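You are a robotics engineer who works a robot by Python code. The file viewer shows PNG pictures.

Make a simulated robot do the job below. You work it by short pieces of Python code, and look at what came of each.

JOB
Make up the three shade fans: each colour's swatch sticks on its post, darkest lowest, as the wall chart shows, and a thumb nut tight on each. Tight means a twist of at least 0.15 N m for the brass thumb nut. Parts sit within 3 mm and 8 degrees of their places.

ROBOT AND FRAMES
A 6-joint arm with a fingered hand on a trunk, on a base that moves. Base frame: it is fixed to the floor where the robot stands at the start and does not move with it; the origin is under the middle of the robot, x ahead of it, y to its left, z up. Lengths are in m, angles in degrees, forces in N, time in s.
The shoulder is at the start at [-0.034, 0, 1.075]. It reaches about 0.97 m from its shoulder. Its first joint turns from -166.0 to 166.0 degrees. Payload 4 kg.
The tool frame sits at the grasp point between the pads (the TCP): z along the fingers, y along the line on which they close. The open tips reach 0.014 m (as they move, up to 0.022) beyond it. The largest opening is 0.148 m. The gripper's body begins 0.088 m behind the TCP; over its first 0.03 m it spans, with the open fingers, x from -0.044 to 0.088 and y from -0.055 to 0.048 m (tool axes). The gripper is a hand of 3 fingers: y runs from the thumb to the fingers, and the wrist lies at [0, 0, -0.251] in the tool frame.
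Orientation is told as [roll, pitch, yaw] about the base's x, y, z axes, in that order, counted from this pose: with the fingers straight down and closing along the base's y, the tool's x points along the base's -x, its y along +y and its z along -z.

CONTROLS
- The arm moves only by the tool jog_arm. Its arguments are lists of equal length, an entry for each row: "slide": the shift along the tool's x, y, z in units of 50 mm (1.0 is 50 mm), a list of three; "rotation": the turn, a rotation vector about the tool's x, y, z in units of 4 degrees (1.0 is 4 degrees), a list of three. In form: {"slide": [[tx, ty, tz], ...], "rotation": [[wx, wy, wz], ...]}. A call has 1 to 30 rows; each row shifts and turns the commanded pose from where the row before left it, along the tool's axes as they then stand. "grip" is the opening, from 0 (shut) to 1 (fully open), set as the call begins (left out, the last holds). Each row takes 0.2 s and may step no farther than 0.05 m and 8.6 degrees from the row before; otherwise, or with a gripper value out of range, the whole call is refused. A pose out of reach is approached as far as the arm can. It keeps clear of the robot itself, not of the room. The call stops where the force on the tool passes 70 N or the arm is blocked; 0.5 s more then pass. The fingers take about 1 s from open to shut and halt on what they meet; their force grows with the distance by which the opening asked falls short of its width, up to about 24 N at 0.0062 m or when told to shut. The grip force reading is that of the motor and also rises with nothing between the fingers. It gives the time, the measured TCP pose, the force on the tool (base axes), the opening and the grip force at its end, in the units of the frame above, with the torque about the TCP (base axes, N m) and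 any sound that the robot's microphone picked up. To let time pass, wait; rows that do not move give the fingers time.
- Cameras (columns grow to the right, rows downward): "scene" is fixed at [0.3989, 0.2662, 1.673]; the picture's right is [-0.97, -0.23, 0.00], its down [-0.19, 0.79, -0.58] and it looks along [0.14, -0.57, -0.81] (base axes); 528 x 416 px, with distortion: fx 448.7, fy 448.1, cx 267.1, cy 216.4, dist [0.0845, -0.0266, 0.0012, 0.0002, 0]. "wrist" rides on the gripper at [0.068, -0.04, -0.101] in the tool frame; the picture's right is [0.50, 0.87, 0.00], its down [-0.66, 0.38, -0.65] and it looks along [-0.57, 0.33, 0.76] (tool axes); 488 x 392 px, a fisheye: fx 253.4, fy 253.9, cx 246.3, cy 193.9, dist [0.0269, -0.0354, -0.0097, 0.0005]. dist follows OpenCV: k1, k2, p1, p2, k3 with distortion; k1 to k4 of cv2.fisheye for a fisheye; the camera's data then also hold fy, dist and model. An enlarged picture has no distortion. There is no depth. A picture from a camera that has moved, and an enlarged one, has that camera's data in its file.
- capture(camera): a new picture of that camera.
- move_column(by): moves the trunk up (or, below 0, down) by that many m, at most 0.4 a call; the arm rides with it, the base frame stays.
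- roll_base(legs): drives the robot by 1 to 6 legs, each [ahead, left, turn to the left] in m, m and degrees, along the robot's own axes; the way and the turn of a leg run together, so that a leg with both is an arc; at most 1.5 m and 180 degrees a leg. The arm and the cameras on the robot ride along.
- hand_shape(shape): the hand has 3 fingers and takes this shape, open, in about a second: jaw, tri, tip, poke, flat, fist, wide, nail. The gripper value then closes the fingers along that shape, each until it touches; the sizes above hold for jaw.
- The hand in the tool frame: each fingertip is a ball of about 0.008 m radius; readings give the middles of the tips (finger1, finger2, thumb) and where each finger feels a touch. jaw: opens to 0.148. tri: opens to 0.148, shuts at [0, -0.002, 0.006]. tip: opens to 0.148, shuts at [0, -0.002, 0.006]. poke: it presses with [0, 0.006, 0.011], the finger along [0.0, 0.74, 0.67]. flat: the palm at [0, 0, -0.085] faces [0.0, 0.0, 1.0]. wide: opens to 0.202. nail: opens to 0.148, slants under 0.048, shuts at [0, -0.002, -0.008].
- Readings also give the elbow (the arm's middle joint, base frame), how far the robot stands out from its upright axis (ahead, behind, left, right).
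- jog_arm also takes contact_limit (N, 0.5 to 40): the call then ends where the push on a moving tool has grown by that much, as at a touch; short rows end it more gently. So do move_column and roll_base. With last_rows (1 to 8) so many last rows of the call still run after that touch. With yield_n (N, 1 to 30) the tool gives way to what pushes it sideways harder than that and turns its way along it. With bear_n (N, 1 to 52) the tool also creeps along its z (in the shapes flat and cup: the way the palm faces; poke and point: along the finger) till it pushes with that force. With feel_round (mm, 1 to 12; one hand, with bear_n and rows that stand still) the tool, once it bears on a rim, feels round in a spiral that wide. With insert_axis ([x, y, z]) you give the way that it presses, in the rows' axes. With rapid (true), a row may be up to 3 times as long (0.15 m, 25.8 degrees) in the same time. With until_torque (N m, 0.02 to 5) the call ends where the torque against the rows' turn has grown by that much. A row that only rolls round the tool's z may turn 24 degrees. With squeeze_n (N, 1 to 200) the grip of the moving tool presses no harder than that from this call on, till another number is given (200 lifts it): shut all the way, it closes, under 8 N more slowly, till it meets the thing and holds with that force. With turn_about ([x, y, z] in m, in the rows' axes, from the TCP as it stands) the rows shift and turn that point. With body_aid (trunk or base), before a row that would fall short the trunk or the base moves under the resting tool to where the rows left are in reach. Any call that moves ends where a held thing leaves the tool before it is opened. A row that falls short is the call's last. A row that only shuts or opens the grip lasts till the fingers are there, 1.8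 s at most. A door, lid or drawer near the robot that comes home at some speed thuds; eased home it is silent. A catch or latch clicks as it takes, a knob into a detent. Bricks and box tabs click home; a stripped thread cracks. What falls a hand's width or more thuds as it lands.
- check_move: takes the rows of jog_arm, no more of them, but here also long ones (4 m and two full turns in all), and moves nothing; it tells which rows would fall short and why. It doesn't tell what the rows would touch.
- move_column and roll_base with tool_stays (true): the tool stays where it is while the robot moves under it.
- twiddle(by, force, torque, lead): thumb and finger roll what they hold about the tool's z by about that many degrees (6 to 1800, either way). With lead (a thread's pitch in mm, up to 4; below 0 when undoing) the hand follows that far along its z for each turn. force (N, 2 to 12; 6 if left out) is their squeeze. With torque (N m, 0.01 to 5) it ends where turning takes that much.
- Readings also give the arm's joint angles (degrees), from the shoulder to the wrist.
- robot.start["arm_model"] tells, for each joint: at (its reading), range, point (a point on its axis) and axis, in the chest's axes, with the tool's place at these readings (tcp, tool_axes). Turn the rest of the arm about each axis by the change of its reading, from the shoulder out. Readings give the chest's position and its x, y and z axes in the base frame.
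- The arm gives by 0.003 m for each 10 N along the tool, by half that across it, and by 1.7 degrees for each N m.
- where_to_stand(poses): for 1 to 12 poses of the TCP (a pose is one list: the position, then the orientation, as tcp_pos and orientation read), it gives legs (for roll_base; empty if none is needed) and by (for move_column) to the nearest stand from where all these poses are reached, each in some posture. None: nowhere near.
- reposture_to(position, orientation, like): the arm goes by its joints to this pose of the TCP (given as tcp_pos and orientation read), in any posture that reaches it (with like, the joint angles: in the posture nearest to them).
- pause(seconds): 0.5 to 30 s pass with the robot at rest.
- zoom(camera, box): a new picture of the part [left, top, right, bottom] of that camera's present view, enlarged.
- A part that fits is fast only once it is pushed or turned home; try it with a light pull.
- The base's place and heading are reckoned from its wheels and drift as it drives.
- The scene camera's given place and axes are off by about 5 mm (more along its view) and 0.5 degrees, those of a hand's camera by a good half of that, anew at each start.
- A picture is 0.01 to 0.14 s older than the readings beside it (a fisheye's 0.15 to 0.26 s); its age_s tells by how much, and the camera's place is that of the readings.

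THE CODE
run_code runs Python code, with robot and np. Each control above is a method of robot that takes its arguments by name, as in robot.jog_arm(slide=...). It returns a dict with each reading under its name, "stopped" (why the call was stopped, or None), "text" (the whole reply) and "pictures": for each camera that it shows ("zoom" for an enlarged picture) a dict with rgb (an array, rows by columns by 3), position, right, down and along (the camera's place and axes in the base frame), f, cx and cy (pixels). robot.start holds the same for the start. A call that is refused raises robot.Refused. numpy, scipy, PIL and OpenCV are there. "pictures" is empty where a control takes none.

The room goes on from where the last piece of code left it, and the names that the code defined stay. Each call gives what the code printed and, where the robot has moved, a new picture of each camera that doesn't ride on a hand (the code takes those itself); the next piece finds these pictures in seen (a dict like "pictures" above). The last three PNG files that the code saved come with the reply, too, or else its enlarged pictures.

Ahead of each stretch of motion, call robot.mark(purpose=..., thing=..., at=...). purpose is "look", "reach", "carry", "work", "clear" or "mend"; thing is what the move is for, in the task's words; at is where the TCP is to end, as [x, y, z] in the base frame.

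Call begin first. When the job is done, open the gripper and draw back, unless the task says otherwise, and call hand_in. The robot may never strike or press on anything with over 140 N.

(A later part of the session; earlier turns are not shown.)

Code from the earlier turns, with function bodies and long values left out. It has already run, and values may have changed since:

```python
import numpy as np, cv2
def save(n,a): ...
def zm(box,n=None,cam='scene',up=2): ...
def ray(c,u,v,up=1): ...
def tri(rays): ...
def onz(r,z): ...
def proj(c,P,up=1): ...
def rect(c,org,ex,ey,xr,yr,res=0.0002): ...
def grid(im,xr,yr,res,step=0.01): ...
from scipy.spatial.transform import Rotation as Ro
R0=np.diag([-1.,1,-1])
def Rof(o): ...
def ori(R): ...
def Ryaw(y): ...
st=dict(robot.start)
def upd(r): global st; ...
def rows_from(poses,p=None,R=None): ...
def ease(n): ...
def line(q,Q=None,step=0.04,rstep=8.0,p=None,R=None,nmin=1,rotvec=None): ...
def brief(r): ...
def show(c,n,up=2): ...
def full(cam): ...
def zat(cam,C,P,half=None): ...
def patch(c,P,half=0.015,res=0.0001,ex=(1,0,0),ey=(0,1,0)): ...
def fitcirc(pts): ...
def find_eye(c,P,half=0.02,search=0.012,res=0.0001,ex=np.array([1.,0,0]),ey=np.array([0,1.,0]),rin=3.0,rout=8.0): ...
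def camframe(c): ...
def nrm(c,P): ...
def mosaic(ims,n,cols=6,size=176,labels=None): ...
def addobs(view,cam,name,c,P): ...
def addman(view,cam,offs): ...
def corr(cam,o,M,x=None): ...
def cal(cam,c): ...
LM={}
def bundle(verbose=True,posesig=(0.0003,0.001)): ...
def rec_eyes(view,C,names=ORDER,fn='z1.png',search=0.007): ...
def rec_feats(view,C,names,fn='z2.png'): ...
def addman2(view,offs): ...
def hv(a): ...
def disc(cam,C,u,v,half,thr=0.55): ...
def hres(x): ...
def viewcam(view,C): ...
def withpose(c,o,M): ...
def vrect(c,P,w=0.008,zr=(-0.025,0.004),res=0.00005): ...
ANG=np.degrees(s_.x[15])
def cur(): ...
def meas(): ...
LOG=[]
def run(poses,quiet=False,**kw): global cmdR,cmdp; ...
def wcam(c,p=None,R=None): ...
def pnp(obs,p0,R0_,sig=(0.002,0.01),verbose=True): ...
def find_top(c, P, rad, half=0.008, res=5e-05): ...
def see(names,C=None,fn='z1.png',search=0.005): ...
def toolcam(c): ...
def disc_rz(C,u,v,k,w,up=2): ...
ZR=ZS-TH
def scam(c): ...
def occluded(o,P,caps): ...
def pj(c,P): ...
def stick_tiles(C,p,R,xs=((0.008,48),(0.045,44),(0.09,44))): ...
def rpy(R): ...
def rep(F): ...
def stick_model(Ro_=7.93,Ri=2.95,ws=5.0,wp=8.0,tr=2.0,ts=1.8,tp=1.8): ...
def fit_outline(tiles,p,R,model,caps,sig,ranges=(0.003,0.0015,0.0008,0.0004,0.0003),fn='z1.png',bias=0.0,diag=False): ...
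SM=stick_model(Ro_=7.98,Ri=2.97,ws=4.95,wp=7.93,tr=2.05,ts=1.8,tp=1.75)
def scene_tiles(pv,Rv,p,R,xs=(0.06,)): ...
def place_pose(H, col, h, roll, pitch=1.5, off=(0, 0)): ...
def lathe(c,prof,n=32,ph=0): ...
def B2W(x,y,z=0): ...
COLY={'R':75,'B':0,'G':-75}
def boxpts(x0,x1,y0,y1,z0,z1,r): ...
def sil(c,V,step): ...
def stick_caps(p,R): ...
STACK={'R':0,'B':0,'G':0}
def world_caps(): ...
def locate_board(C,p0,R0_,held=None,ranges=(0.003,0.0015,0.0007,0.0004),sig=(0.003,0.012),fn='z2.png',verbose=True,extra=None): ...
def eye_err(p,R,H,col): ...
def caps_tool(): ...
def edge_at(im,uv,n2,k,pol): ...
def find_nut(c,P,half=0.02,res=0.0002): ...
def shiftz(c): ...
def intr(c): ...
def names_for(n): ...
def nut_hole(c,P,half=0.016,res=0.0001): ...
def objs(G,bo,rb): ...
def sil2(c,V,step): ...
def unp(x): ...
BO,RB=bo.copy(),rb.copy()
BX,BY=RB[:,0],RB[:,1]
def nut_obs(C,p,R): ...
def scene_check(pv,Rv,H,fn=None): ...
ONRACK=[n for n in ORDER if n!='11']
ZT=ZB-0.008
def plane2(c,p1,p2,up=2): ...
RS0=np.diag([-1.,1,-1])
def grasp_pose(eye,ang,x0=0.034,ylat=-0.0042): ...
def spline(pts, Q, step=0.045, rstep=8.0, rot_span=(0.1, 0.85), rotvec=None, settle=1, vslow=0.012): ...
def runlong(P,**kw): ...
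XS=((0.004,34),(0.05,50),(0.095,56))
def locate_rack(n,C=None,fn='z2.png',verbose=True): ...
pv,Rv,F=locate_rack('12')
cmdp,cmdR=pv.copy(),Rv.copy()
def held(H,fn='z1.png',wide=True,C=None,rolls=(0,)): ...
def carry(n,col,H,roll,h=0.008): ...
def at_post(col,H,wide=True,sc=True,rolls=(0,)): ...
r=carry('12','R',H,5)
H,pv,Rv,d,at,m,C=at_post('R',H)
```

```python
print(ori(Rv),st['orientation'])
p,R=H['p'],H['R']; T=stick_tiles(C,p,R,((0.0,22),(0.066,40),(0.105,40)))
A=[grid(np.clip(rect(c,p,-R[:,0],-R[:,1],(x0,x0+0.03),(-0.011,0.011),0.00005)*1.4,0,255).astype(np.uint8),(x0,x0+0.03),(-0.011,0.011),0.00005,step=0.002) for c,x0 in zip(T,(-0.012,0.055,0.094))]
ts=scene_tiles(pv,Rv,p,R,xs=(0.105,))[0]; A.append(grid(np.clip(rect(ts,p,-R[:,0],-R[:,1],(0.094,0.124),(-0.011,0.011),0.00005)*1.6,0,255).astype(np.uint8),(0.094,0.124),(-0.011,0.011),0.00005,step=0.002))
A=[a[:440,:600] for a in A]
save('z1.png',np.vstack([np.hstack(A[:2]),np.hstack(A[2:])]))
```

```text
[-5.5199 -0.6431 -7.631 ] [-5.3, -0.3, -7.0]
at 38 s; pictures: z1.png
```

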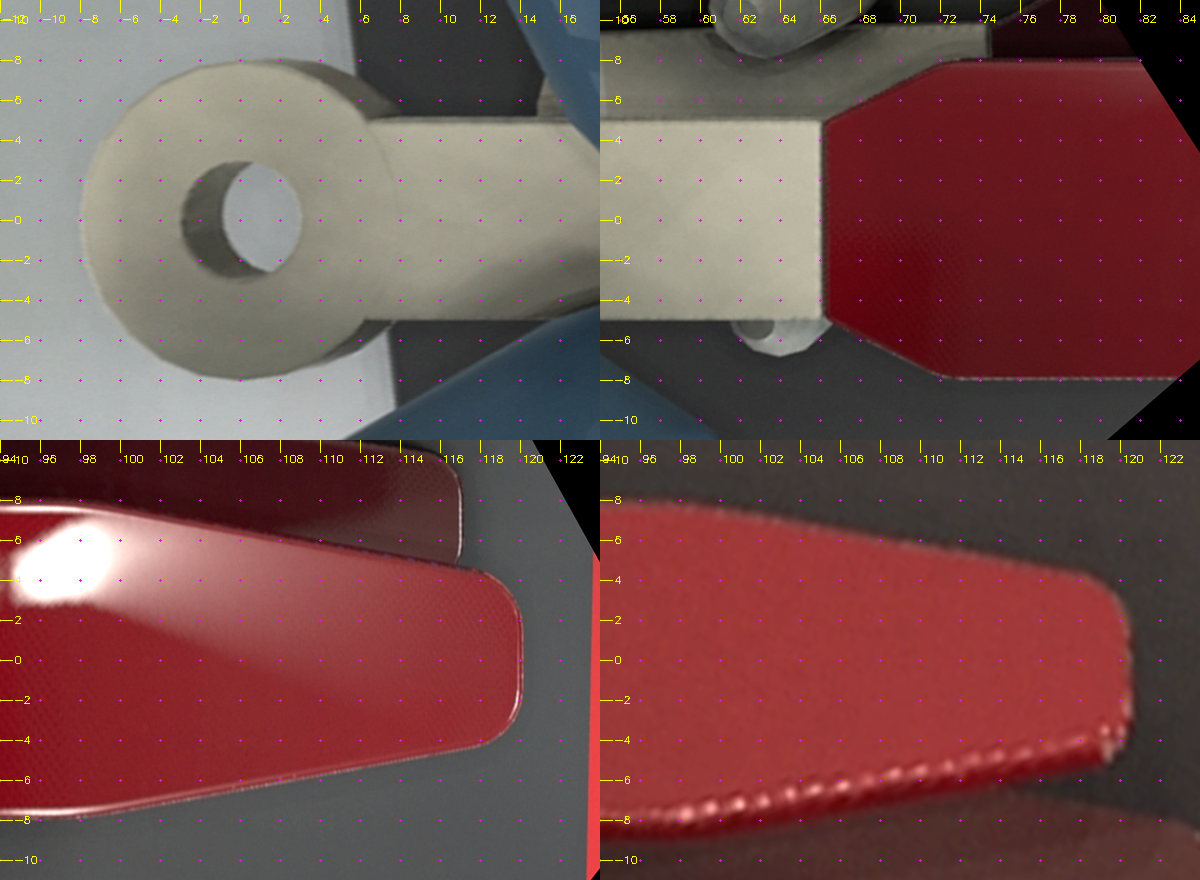

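```python
def addtip(M):
    P,N,K,T,Cl=M; ys=np.arange(-1.8,1.81,0.3); n=len(ys)
    return (np.vstack([P,np.c_[np.full(n,-0.12),ys/1000,np.full(n,-0.0003)]]),np.vstack([N,np.tile([-1.,0,0],(n,1))]),np.r_[K,np.ones(n,int)],np.r_[T,np.full(n,0.0014)],np.r_[Cl,np.full(n,5)])
SM=addtip(stick_model(Ro_=7.98,Ri=2.97,ws=4.97,wp=7.97,tr=2.05,ts=1.8,tp=1.6))
SM=(SM[0],SM[1],np.where(SM[2]==0,1,SM[2]),SM[3],SM[4])   # no assumption on which side is brighter
XS=((0.004,30),(0.052,50),(0.098,60))
H=held(H,C=C,wide=False); d,at=eye_err(pv,Rv,H,'R')
def insert(n,col,H,pv,Rv,d,at,hpin=15.0,bias=(0,0)):
    global cmdp,cmdR
    cmdp,cmdR=pv.copy(),Rv.copy(); h0=d[2]-1; hend=h0-(at[2]-1+19.7-0.2-hpin)
    dl=-RB@np.array([d[0]-bias[0],d[1]-bias[1],0])/1000
    hs=[(h0-(h0-2.6)*0.45,0.6),(2.6,1),(1.3,1)]+[(h,1) for h in np.linspace(-0.3,hend,4)]+[(hend,1)]
    P=[(pv+dl*w+[0,0,(h-h0)/1000],cmdR.copy()) for h,w in hs]
    robot.mark(purpose='carry',thing='swatch stick '+n,at=P[-1][0].tolist())
    r=run(P,contact_limit=2.0); print(r['fingertips'],r.get('touch')); return r
r=insert('12','R',H,pv,Rv,d,at)
H2,pv,Rv,d,at,m,C=at_post('R',H,wide=False,sc=False)
```

```text
eye(tool mm) [-34.693   -4.0526  -1.653 ] rpy [11.92  1.92  0.28] n 205 inl 0.72 mad 0.045 b -0.006 sd [0.01 0.01 0.02] [0.23 0.03 0.01]
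eye vs post (mm): along 1.59 across -0.61 underside over top 4.73 | at pins across -0.47 h 25.70 | rpy [ 6.4  1.3 -0.1]
t 40.0 stop None pos [0.5316, -0.1679, 0.8236] ori [-5.3, -0.3, -7.0] F [-1.0, 0.0, 0.3] T [0.02, -0.03, 0.0] gap 0.0093 gf 3.8
[[0.008, 0.0059, -0.0081], [-0.009, 0.0058, -0.0087], [-0.0002, -0.0144, -0.0084]] [[0.0069, -0.0005, -0.0028], [-0.0091, -0.0003, -0.0054], [0.0003, -0.0092, -0.0004]]
eye(tool mm) [-35.6167  -2.8882  -0.3105] rpy [20.91  0.93  0.69] n 187 inl 0.80 mad 0.045 b 0.003 sd [0.01 0.02 0.04] [0.63 0.04 0.01]
board dp [-0.97  0.1   1.54] drot [ 0.04 -0.03 -0.01] sd [0.01 0.01 0.03] [0.01 0.03 0.01] Bp1:60/+0.02/0.02 Bp2:54/+0.01/0.02 Bpost:50/+0.01/0.01 Gp1:57/+0.03/0.03 Gp2:57/+0.03/0.03 Gpost:62/+0.00/0.02 Rp1:54/+0.02/0.04 Rp2:12/-0.02/0.02 board:95/-0.05/0.06
eye vs post (mm): along -0.02 across 1.15 underside over top -5.61 | at pins across 0.80 h 14.40 | rpy [15.4  0.3  0.4]
at 40 s; pictures: scene, z1.png, z2.png
```

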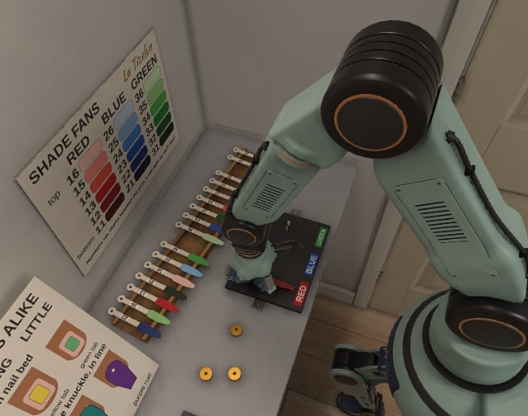

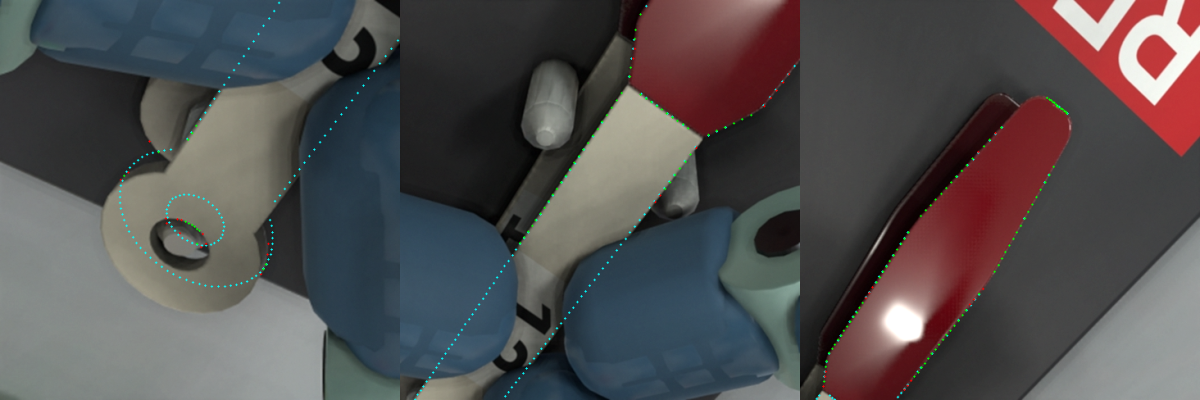

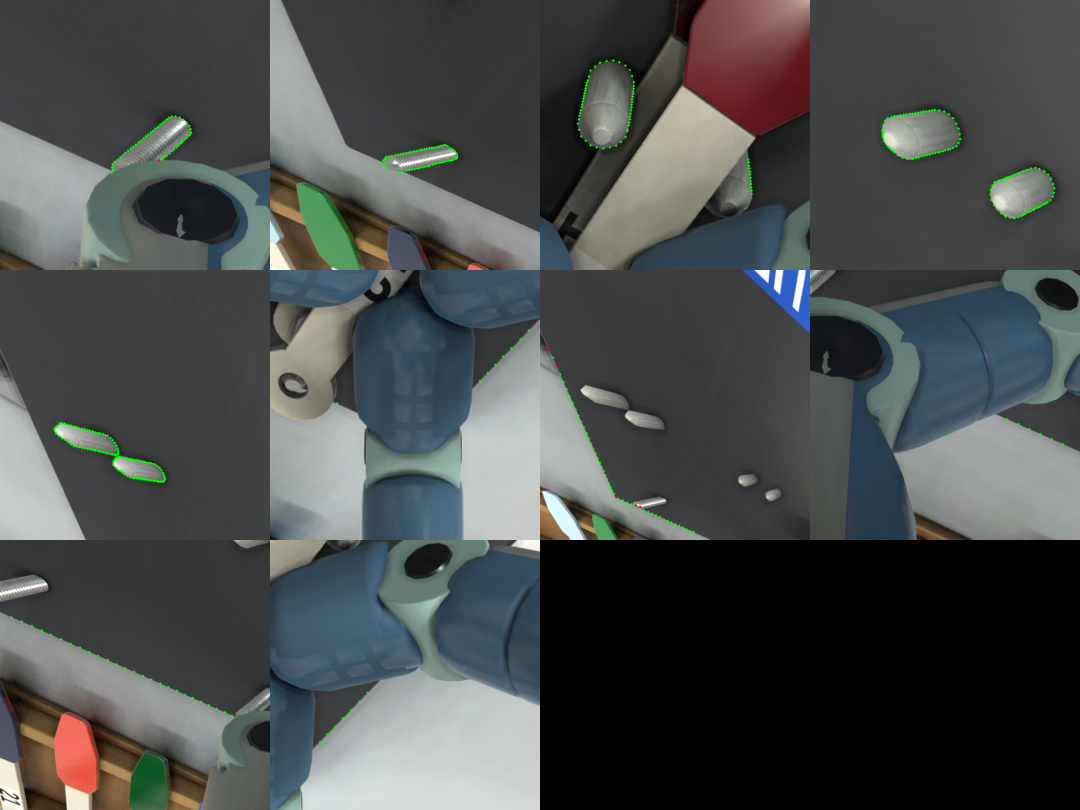

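```python
def fit_multi(H,C=None,fn='z1.png',pitches=(0,-4,-8),rolls=(0,)):
    C=full('wrist') if C is None else C; T=stick_tiles(C,H['p'],H['R'],XS); best=None; piv=H['p']-H['R'][:,0]*0.04
    for pi in pitches:
      for ro in rolls:
        R=H['R']@Ro.from_euler('xy',[ro,pi],degrees=True).as_matrix()
        F=fit_outline(T,piv+R[:,0]*0.04,R,SM,caps_tool(),np.r_[[0.003]*3,0.3,0.1,0.1],ranges=(0.003,0.0015,0.0008,0.0004,0.0003),fn=None)
        if best is None or F['n']*F['inl']>best['n']*best['inl']: best=F
    F=fit_outline(T,best['p'],best['R'],SM,caps_tool(),np.r_[[0.003]*3,0.3,0.1,0.1],ranges=(0.0004,0.0003),fn=fn); rep(F); return F
H3=fit_multi(H,C,rolls=(0,10)); eye_err(pv,Rv,H3,'R')
c=toolcam(zat('wrist',toolcam(C),H3['p'],half=24)); show(c,'z2.png')
S=full('scene'); u,v=proj(scam(S),cmdp); hs=zm([u-30,v-28,u+40,v+22],'z3.png')
for l in LOG[-3:]: print(l)
```

```text
eye(tool mm) [-35.2663  -4.269   -4.3048] rpy [19.36 -1.7  -0.25] n 273 inl 0.83 mad 0.039 b -0.001 sd [0.01 0.01 0.02] [0.24 0.03 0.01]
eye vs post (mm): along -0.37 across 0.13 underside over top -1.52 | at pins across 0.45 h 15.85 | rpy [13.9 -2.4 -0.3]
(array([ 0.6571, -0.4608,  0.8271]), array([ -0.0904,  -0.0978, -14.1752]), [0.657, -0.4571, 0.8273], [-0.1, -0.3, -13.7], None)
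(array([ 0.5354, -0.1698,  0.8357]), array([-5.3319,  0.0658, -7.5986]), [0.5344, -0.168, 0.8346], [-5.3, -0.3, -7.0], None)
(array([ 0.535 , -0.1698,  0.8222]), array([-5.5199, -0.6431, -7.631 ]), [0.5316, -0.1679, 0.8236], [-5.3, -0.3, -7.0], None)
at 40 s; pictures: z1.png, z2.png, z3.png
```

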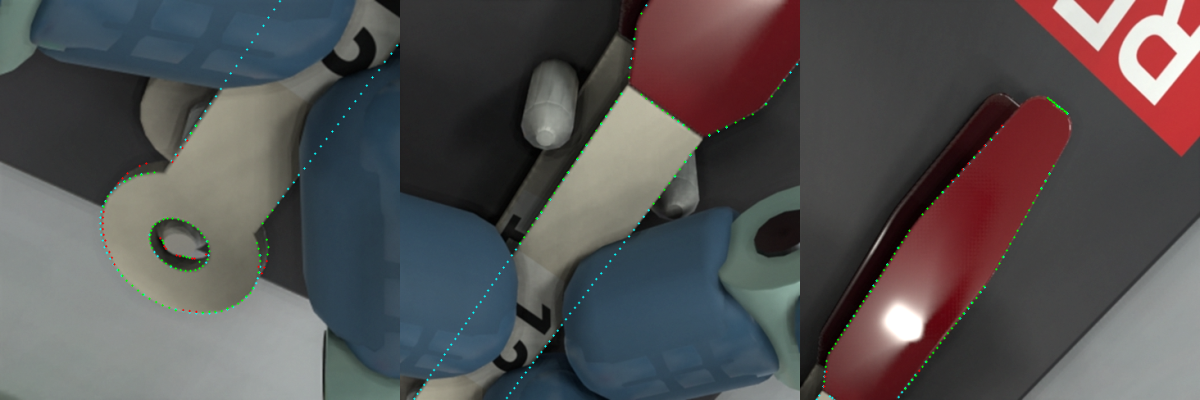

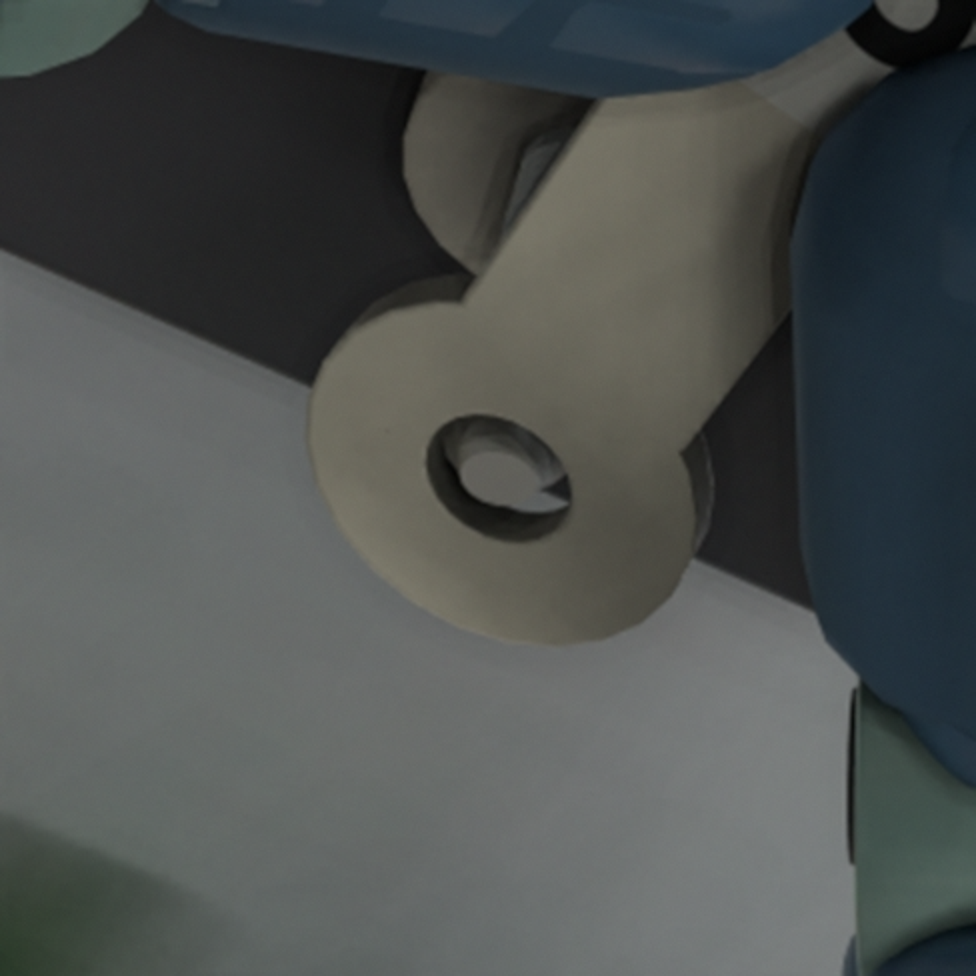

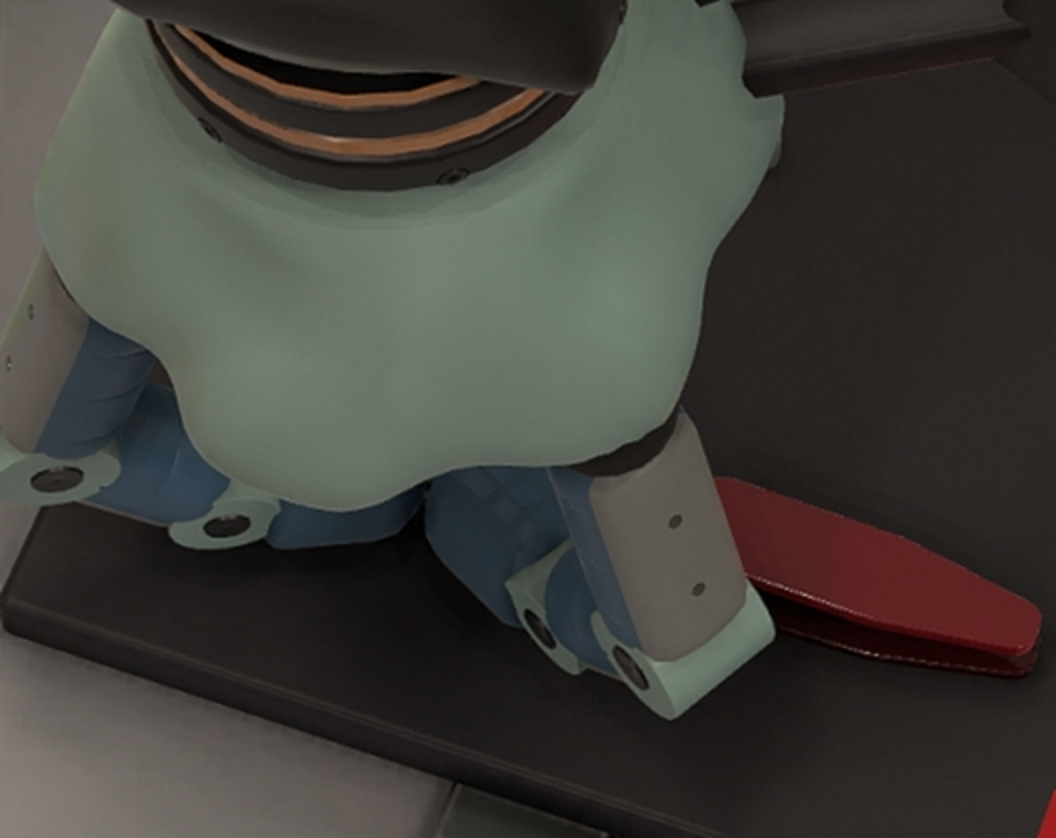

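```python
r=upd(robot.pause(seconds=0.5)); brief(r); print(r['joint angles'],r['chest position'],r['chest axes'])
H3,pv,Rv,d,at,m,C=at_post('R',H3,wide=False,sc=False)
```

```text
t 40.5 stop None pos [0.5315, -0.1679, 0.8237] ori [-5.3, -0.3, -7.0] F [0.4, 0.5, 0.7] T [-0.04, 0.0, 0.02] gap 0.0093 gf 4.1
[8.9, 20.7, 0.0, 127.8, -10.0, 21.8, -82.3] [0.1222, -0.0879, 1.0801] [[0.9859, 0.004, -0.1673], [-0.0041, 1.0, 0.0], [0.1673, 0.0007, 0.9859]]
eye(tool mm) [-35.2803  -4.2675  -4.2914] rpy [19.34 -1.72 -0.26] n 262 inl 0.85 mad 0.037 b -0.000 sd [0.01 0.01 0.02] [0.24 0.03 0.01]
board dp [-1.07  0.15  0.36] drot [ 0.04 -0.02  0.  ] sd [0.01 0.01 0.03] [0.01 0.03 0.01] Bp1:60/+0.02/0.02 Bp2:54/+0.01/0.02 Bpost:47/+0.00/0.01 Gp1:57/+0.02/0.02 Gp2:57/+0.04/0.04 Gpost:60/-0.00/0.01 Rp1:52/+0.03/0.04 Rp2:12/-0.02/0.02 board:95/-0.05/0.06
eye vs post (mm): along -0.46 across 0.18 underside over top -2.73 | at pins across 0.49 h 14.64 | rpy [13.9 -2.4 -0.3]
at 41 s; pictures: scene, z1.png, z2.png
```

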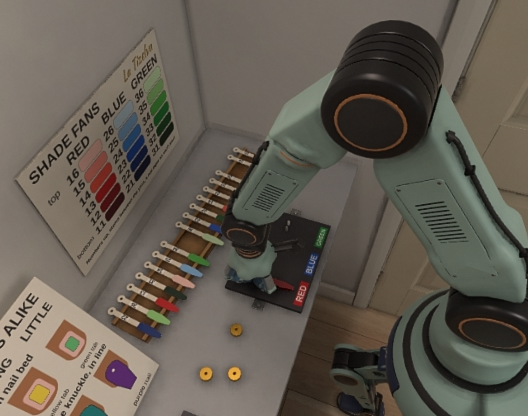

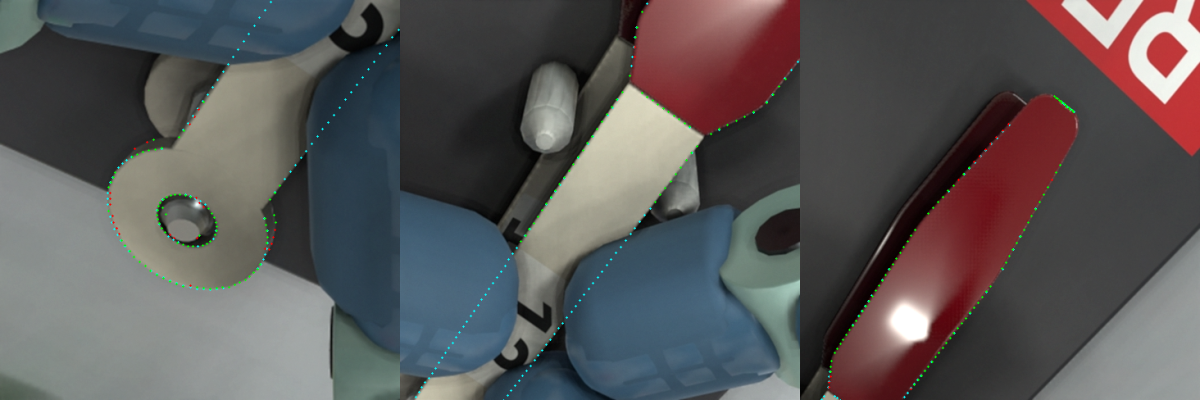

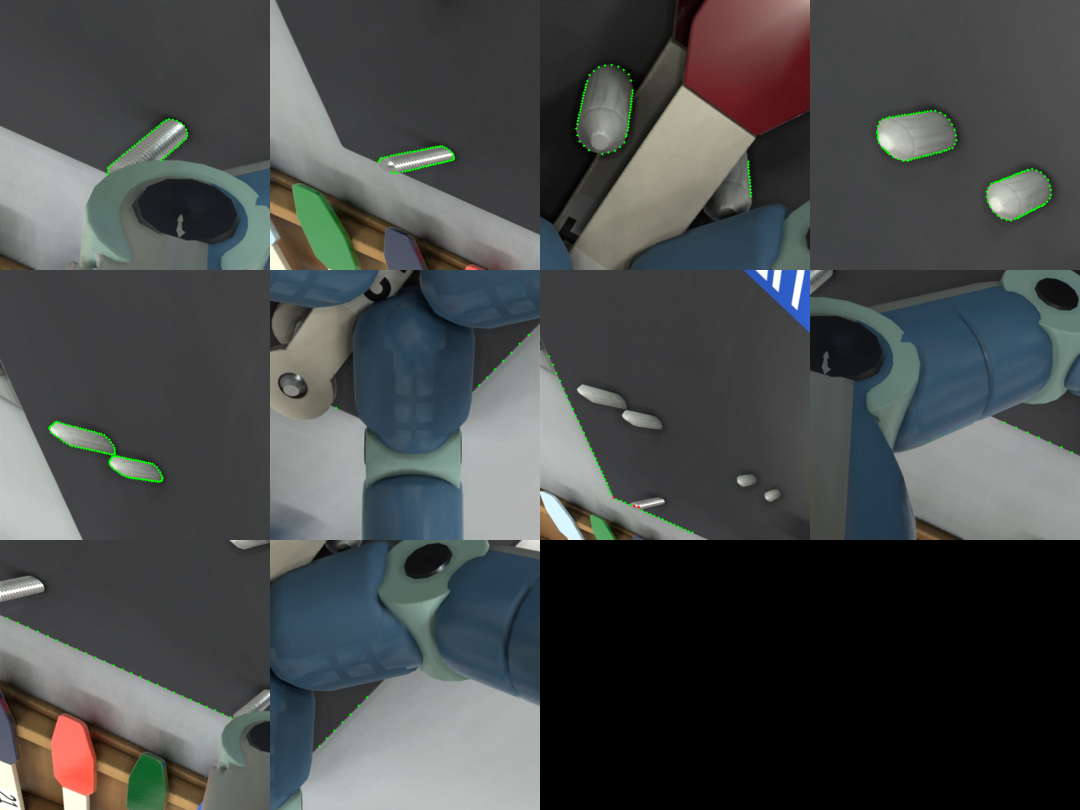

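```python
cmdp,cmdR=pv.copy(),Rv.copy()
piv=pv+Rv@(H3['p']-H3['R'][:,0]*0.056); P=[]
for sh,a in ((0.6,0),(0.9,0.8),(0.9,1.8),(0.9,2.8),(0.9,3.4)):
    Q=Ro.from_rotvec(BY*np.radians(a)).as_matrix(); P.append((piv+Q@(pv-piv)+BX*sh/1000,Q@Rv))
robot.mark(purpose='mend',thing='swatch stick 12',at=P[-1][0].tolist())
r=run(P,contact_limit=2.5); r=upd(robot.pause(seconds=0.5)); print(r['fingertips'],r.get('touch'))
C=full('wrist'); H3=fit_multi(H3,C,pitches=(0,3,-3))
pv,Rv=locate_board(C,cmdp,cmdR,H3,ranges=(0.004,0.002,0.001,0.0006,0.0004),fn=None); d,at=eye_err(pv,Rv,H3,'R')
```

```text
t 41.8 stop None pos [0.5327, -0.1681, 0.8217] ori [-5.1, 3.0, -7.0] F [-0.2, 0.4, -0.2] T [-0.02, -0.02, 0.0] gap 0.0093 gf 4.2
[[0.008, 0.0059, -0.0081], [-0.0088, 0.0055, -0.0098], [-0.0002, -0.0144, -0.0084]] [[0.0069, 0.0002, -0.0039], [-0.0088, 0.0003, -0.0051], [0.0007, -0.0082, -0.0022]]
eye(tool mm) [-35.2581  -4.189   -4.245 ] rpy [20.02 -1.56 -0.07] n 257 inl 0.81 mad 0.031 b 0.001 sd [0.01 0.01 0.02] [0.21 0.03 0.01]
board dp [-0.12 -0.58  0.26] drot [ 0.05 -0.02  0.07] sd [0.02 0.01 0.05] [0.02 0.03 0.01] Bp1:61/+0.04/0.04 Bp2:54/-0.00/0.02 Bpost:44/+0.01/0.01 Gp1:57/+0.01/0.02 Gp2:58/+0.02/0.02 Gpost:64/+0.01/0.01 Rp1:52/+0.03/0.04 Rp2:15/-0.00/0.00 board:48/-0.04/0.05
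eye vs post (mm): along 0.35 across -0.29 underside over top -5.83 | at pins across -0.21 h 15.01 | rpy [14.6  1.2 -0.1]
at 42 s; pictures: scene, z1.png
```

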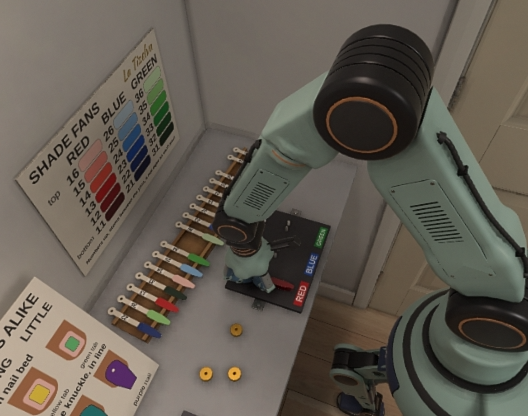

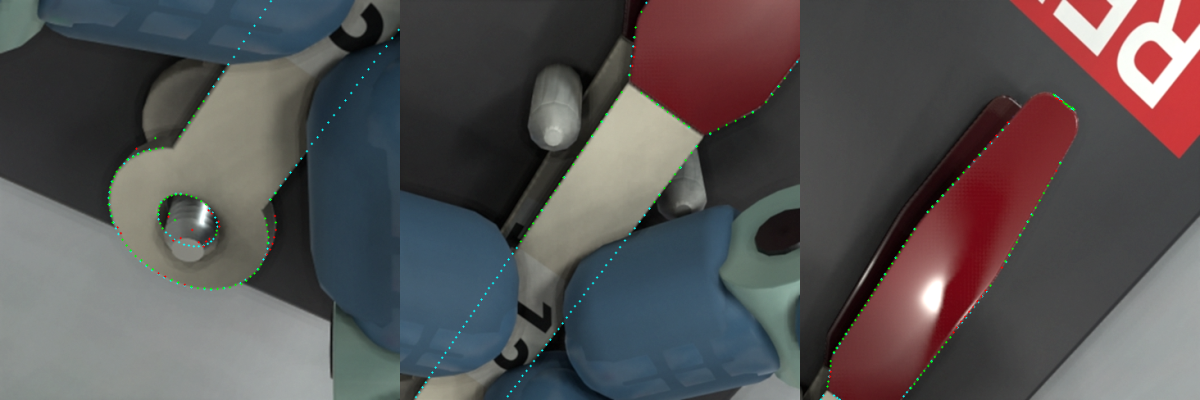

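```python
def release(n,col,fn='z2.png'):
    robot.mark(purpose='clear',thing='swatch stick '+n,at=cmdp.tolist())
    r=run([(cmdp.copy(),cmdR.copy())]*2,grip=0.028/0.148); print(r['fingertips'],r.get('touch'),r.get('sound'),r.get('sounds'))
    k=STACK[col]+1; C=full('wrist'); p=cmdR.T@(B2W(0,COLY[col],2*k)-cmdp); R=cmdR.T@RB
    T=stick_tiles(C,p,R,XS); F=fit_outline(T,p,R,SM,caps_tool(),np.r_[[0.002]*3,0.02,0.02,0.02],ranges=(0.0015,0.0008,0.0004,0.0003),fn='z1.png')
    e=RB.T@(cmdp+cmdR@F['p']-B2W(0,COLY[col],0))*1000; print('placed: eye top',e.round(2),'want',2*k,'rpy',Ro.from_matrix(RB.T@cmdR@F['R']).as_euler('xyz',degrees=True).round(1),'n',F['n'],'inl %.2f'%F['inl'])
    zm([160,40,380,260],fn,cam='wrist'); return e
cmdp,cmdR=pv.copy(),Rv.copy()
e=release('12','R')
```

```text
t 43.4 stop None pos [0.5326, -0.1681, 0.8217] ori [-5.1, 3.0, -7.0] F [0.3, 0.1, 0.0] T [0.0, -0.02, 0.0] gap 0.0282 gf 0.0
[[0.0184, 0.0108, -0.0077], [-0.0189, 0.0109, -0.0078], [-0.0005, -0.0222, -0.0083]] None None None
placed: eye top [ 0.54 -0.02  3.84] want 4 rpy [ 0.2 -0.2 -0.4] n 254 inl 0.87
at 43 s; pictures: scene, z1.png, z2.png
```

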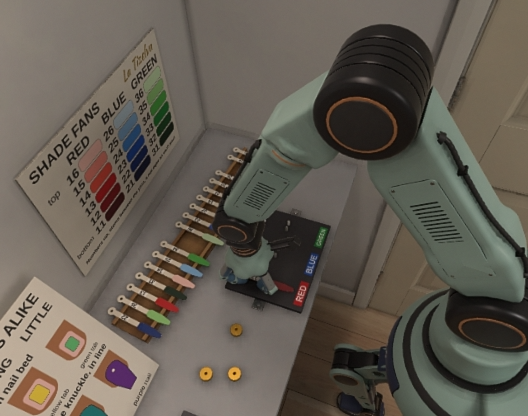

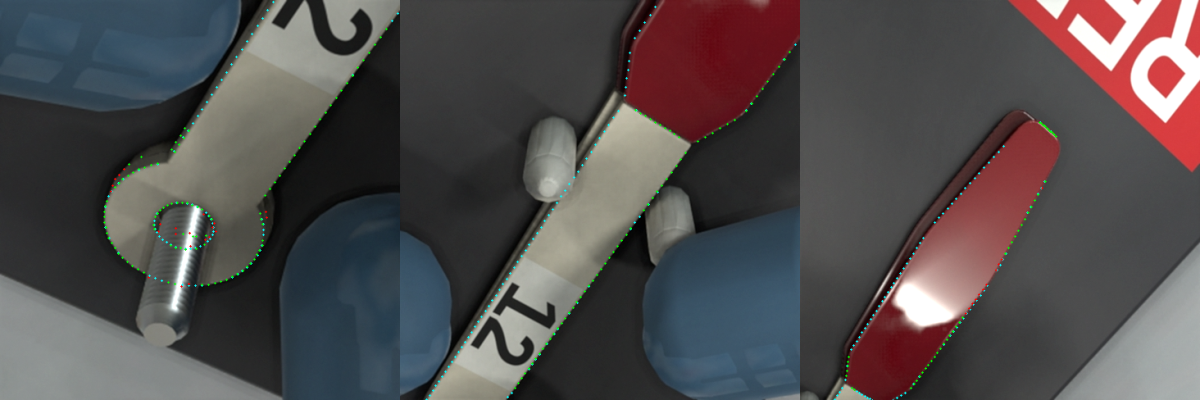

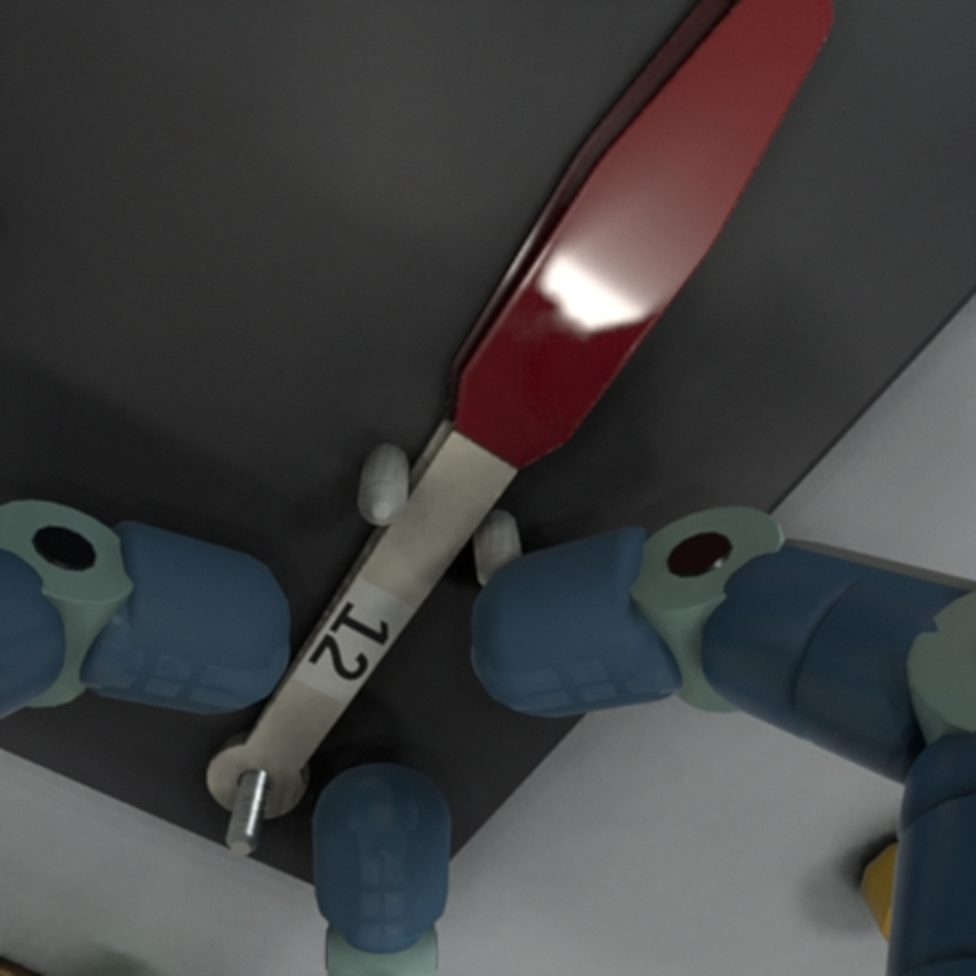

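```python
STACK['R']=2; ONRACK.remove('12')
def grasp_pose(n,x0=0.034,ylat=-0.004):
    R=Ro.from_euler('xyz',[-0.2,-0.7,ANG],degrees=True).as_matrix()@R0; q=LM[n]-R@np.array([-x0,ylat,0]); q[2]=ZR; return q,R
def to_stick(n,h=0.008,via=None):
    g,Rg=grasp_pose(n); g=g+[0,0,h]; D=g-cmdp
    m1=cmdp+D*0.015; m1[2]=cmdp[2]+0.018; m2=cmdp+D*0.5; m2[2]=0.853; m3=cmdp+D*0.92; m3[2]=g[2]+0.014
    robot.mark(purpose='reach',thing='swatch stick '+n,at=g.tolist())
    r=run(spline([m1,m2,m3,g] if via is None else [m1]+via+[g],Rg,step=0.045,vslow=0.011,settle=2,rot_span=(0.15,0.85)))
    pv,Rv,F=locate_rack(n); print('hand off by',((pv-cmdp)*1000).round(2),(ori(Rv)-ori(cmdR)).round(2)); return pv,Rv,F
pv,Rv,F=to_stick('13')
C=full('wrist'); show(C,'w.png'); S=full('scene'); u,v=proj(scam(S),cmdp+[0,0,0.12]); hs=zm([max(0,u-85),v-85,u+85,v+85],'z3.png')
```

```text
t 45.9 stop None pos [0.7518, -0.0797, 0.8212] ori [-0.2, -0.1, -13.9] F [0.6, -0.6, 0.1] T [0.03, -0.02, 0.0] gap 0.0284 gf 0.1
eye(tool mm) [-34.5463  -4.0882   5.5413] rpy [0.09 0.23 0.23] n 343 inl 0.89 mad 0.021 b -0.008 sd [0.01 0.01 0.02] [0.09 0.03 0.01]
hand off by [-0.48  0.37 -0.8 ] [ 0.11  0.47 -0.23]
at 46 s; pictures: scene, z2.png, w.png, z3.png
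```

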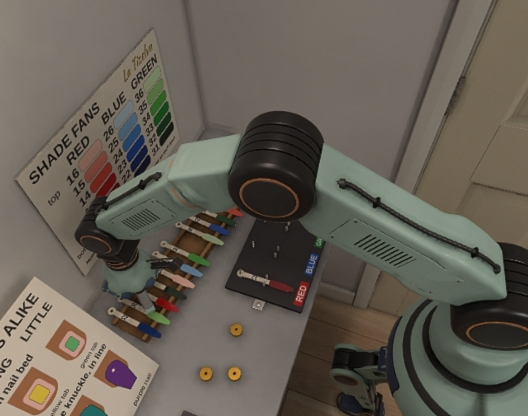

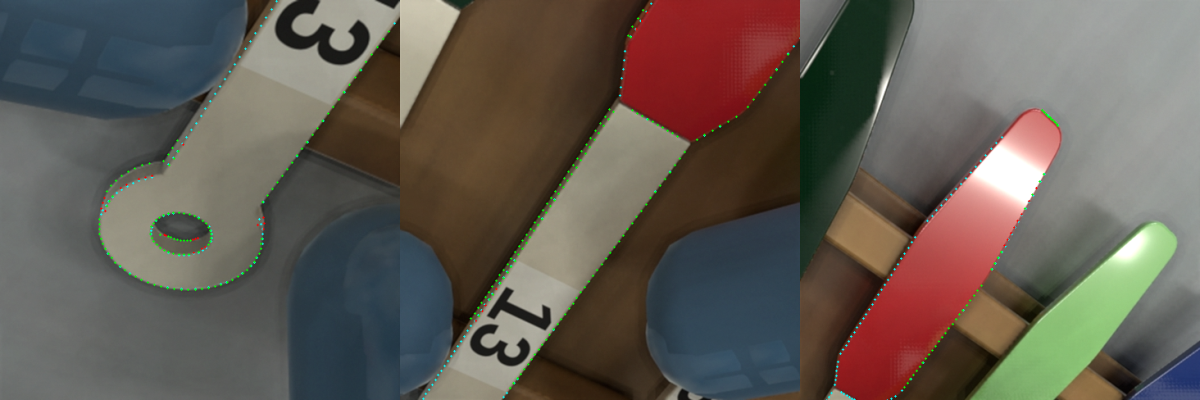

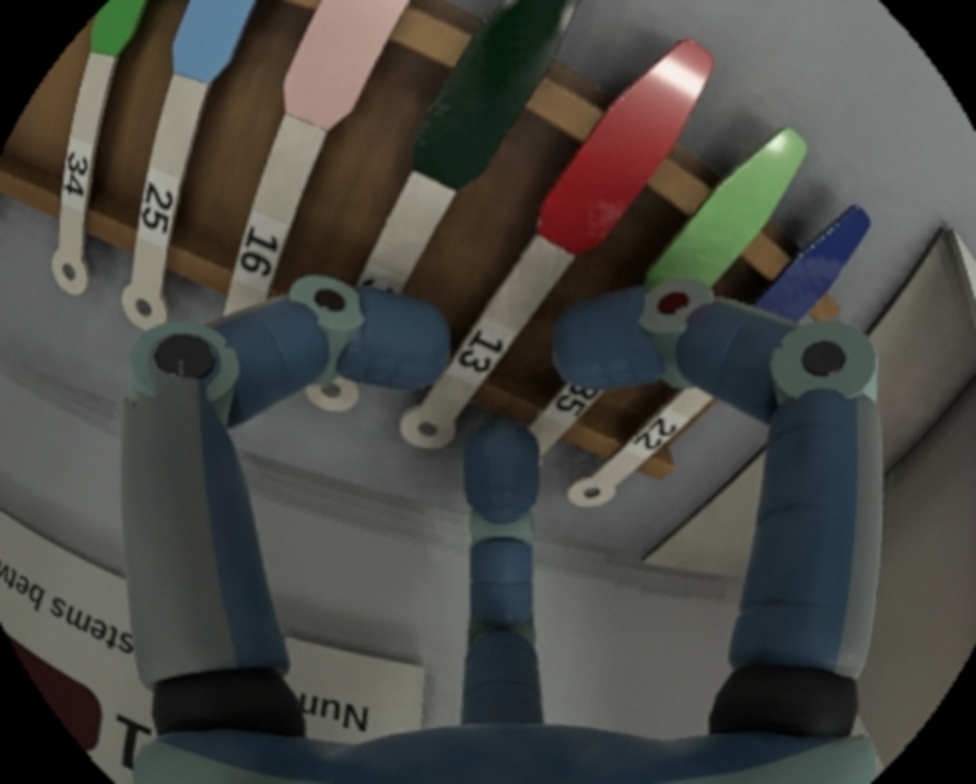

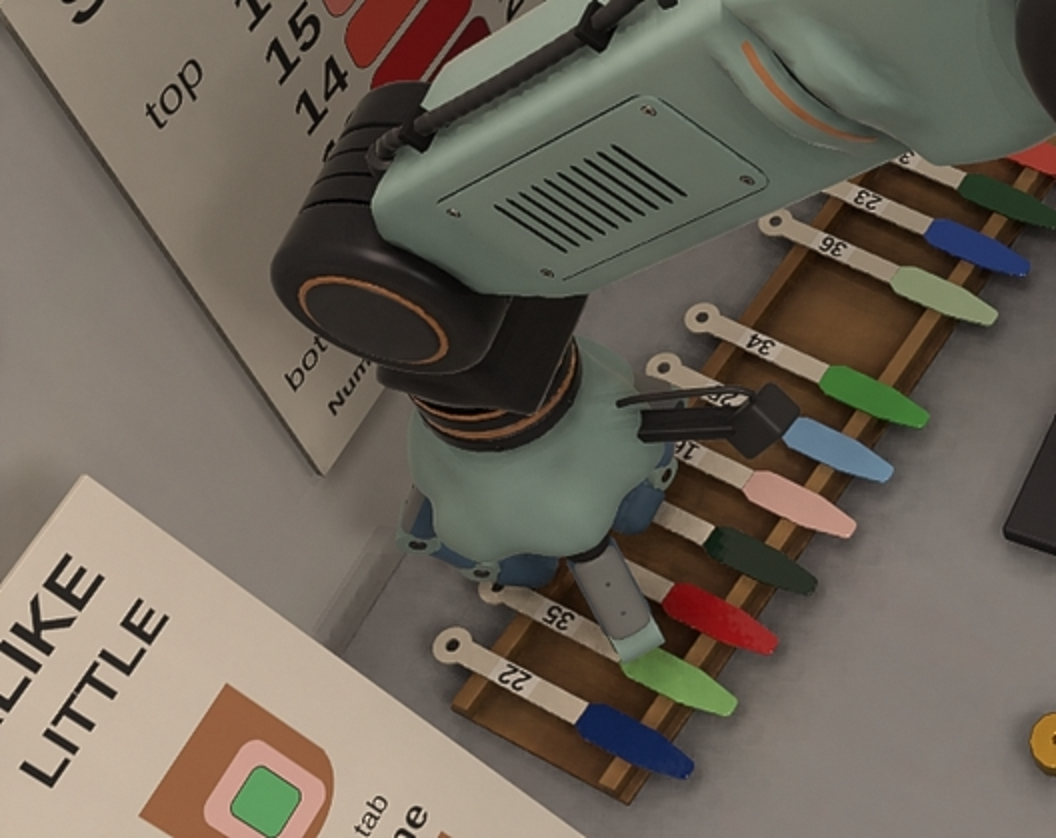

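```python
C13=wcam(C,pv,Rv); print('easel base',onz(ray(C13,947,228,2),ZT),onz(ray(C13,644,558,2),ZT))
def pick(n,pv,Rv,look=True):
    global cmdp,cmdR
    Q=Ro.from_euler('xyz',[ori(cmdR)[0],ori(cmdR)[1],ori(Rv)[2]],degrees=True).as_matrix()@R0
    cmdp,cmdR=pv.copy(),Q
    g,_=grasp_pose(n); h0=(cmdp[2]-ZR)*1000; P=[]
    for h,w in (((h0+2.2)/2,0.6),(2.2,1),(0.9,1),(0.2,1),(-0.3,1),(-0.8,1),(-1.3,1),(-1.7,1)):
        q=cmdp+(g-cmdp)*w; q[2]=ZR+h/1000; P.append((q,cmdR.copy()))
    robot.mark(purpose='reach',thing='swatch stick '+n,at=g.tolist())
    r=run(P,contact_limit=1.0,quiet=True); print('touch:',r['stopped'] and r['stopped'][:20],r['force'])
    pv,Rv,F=locate_rack(n,fn=None); print('above rail %.2f'%((pv[2]-ZR)*1000))
    cmdp=pv.copy()
    ok=abs(F['p'][0]+0.034)<0.0016 and abs(F['p'][1]+0.004)<0.0012 and -0.0031<F['p'][2]<-0.0016
    if not ok: print('NOT CLOSING'); return None
    r=run([(cmdp.copy(),cmdR.copy())],grip=0,squeeze_n=4,quiet=True); print('gap',r['finger_gap'],r['fingertips'],r.get('touch'))
    F=held(F,wide=True); return F
F=pick('13',pv,Rv)
```

```text
easel base [0.673  0.0445 0.8009] [0.8615 0.0175 0.8009]
touch: stopped in row 6: th [-0.1, 0.8, 0.2]
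eye(tool mm) [-34.7549  -4.318   -2.0398] rpy [-0.    0.33  0.24] n 368 inl 0.90 mad 0.023 b -0.011 sd [0.01 0.01 0.01] [0.09 0.02 0.01]
above rail -0.44
gap 0.0085 [[0.0098, 0.0055, -0.0079], [-0.0085, 0.0065, -0.0074], [0.0002, -0.015, -0.0084]] [[0.0087, -0.0002, -0.0021], [-0.0071, -0.0007, -0.0027], [0.0024, -0.0104, -0.0012]]
eye(tool mm) [-34.7215  -4.2655  -1.3527] rpy [ 1.62  0.39 -0.41] n 257 inl 0.89 mad 0.020 b -0.005 sd [0.01 0.01 0.02] [0.13 0.03 0.01]
at 49 s; pictures: scene, z1.png
```

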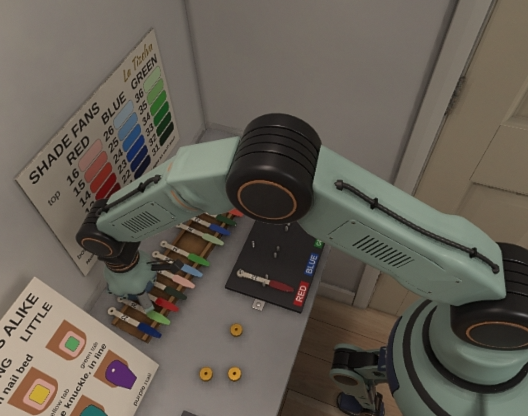

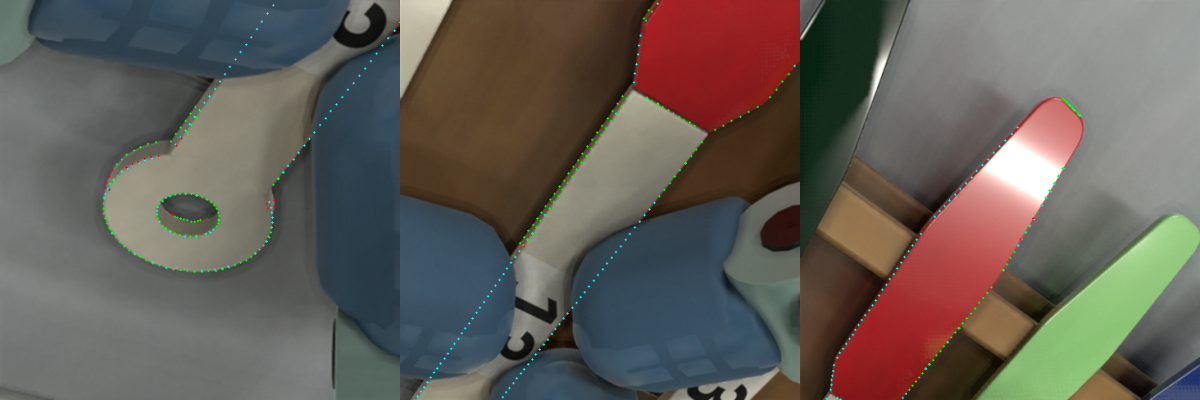

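```python
def nominal(F):
    return dict(p=np.array([F['p'][0],F['p'][1]-0.0001,-0.0017]),R=RS0@Ro.from_euler('xyz',[12,1.7,rpy(F['R'])[2]+0.3],degrees=True).as_matrix())
def carry(n,col,H,roll=6,h=0.008,pitch=3.0,via=None):
    q,Q=place_pose(H,col,h,roll,pitch); p0,R0_=cur(); D=q-p0
    pre=[(p0+[0,0,z],R0_) for z in (0.0015,0.005)]
    global cmdp
    cmdp=pre[-1][0]
    m1=p0+D*0.025; m1[2]=0.834; m2=p0+D*0.5; m2[2]=0.854; m3=p0+D*0.93; m3[2]=q[2]+0.011
    P=pre+spline([m1,m2,m3,q] if via is None else [m1]+via+[m3,q],Q,step=0.04,vslow=0.009,settle=0,rot_span=(0.15,0.85)); cmdp=p0
    robot.mark(purpose='carry',thing='swatch stick '+n,at=q.tolist())
    r=run(P); r=upd(robot.pause(seconds=0.5)); print(r['fingertips'],r.get('touch')); return r
def at_post(col,H,sc=True,pitches=(0,),rolls=(0,-10)):
    C=full('wrist'); H=fit_multi(H,C,pitches=pitches,rolls=rolls)
    pv,Rv=locate_board(C,cmdp,cmdR,H,ranges=(0.004,0.002,0.001,0.0006,0.0004))
    d,at=eye_err(pv,Rv,H,col)
    m=scene_check(pv,Rv,H)[1] if sc else None
    return H,pv,Rv,d,at,m,C
H=nominal(F); r=carry('13','R',H)
H,pv,Rv,d,at,m,C=at_post('R',H)
```

```text
t 51.8 stop None pos [0.5341, -0.1704, 0.8404] ori [-5.7, 1.8, -6.6] F [0.5, 0.0, -0.8] T [-0.01, 0.01, -0.01] gap 0.0078 gf 4.0
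[[0.0063, 0.005, -0.0093], [-0.0081, 0.0054, -0.0102], [0.0004, -0.0136, -0.0068]] [[0.0046, 0.0001, -0.0048], [-0.0052, 0.0007, -0.0048], [0.0006, -0.0101, 0.0001]]
eye(tool mm) [-34.0346  -5.0767  -4.6785] rpy [20.28  0.66  0.95] n 247 inl 0.60 mad 0.059 b -0.001 sd [0.01 0.01 0.02] [0.27 0.03 0.01]
board dp [ 1.19 -2.31  1.23] drot [-0.01  0.25 -0.08] sd [0.02 0.01 0.05] [0.02 0.04 0.01] Bp1:54/+0.04/0.04 Bp2:54/-0.00/0.02 Bpost:67/+0.02/0.02 Gp1:58/+0.01/0.02 Gp2:58/+0.02/0.03 Gpost:65/-0.00/0.05 Rp1:43/+0.04/0.04 Rp2:6/+0.02/0.04 board:95/-0.07/0.08
eye vs post (mm): along 0.88 across -2.44 underside over top 12.17 | at pins across -3.50 h 34.14 | rpy [14.3  2.3  1.1]
scene miss (same height) [0.68 2.45] n 33 inl 0.70
at 52 s; pictures: scene, z1.png, z2.png
```

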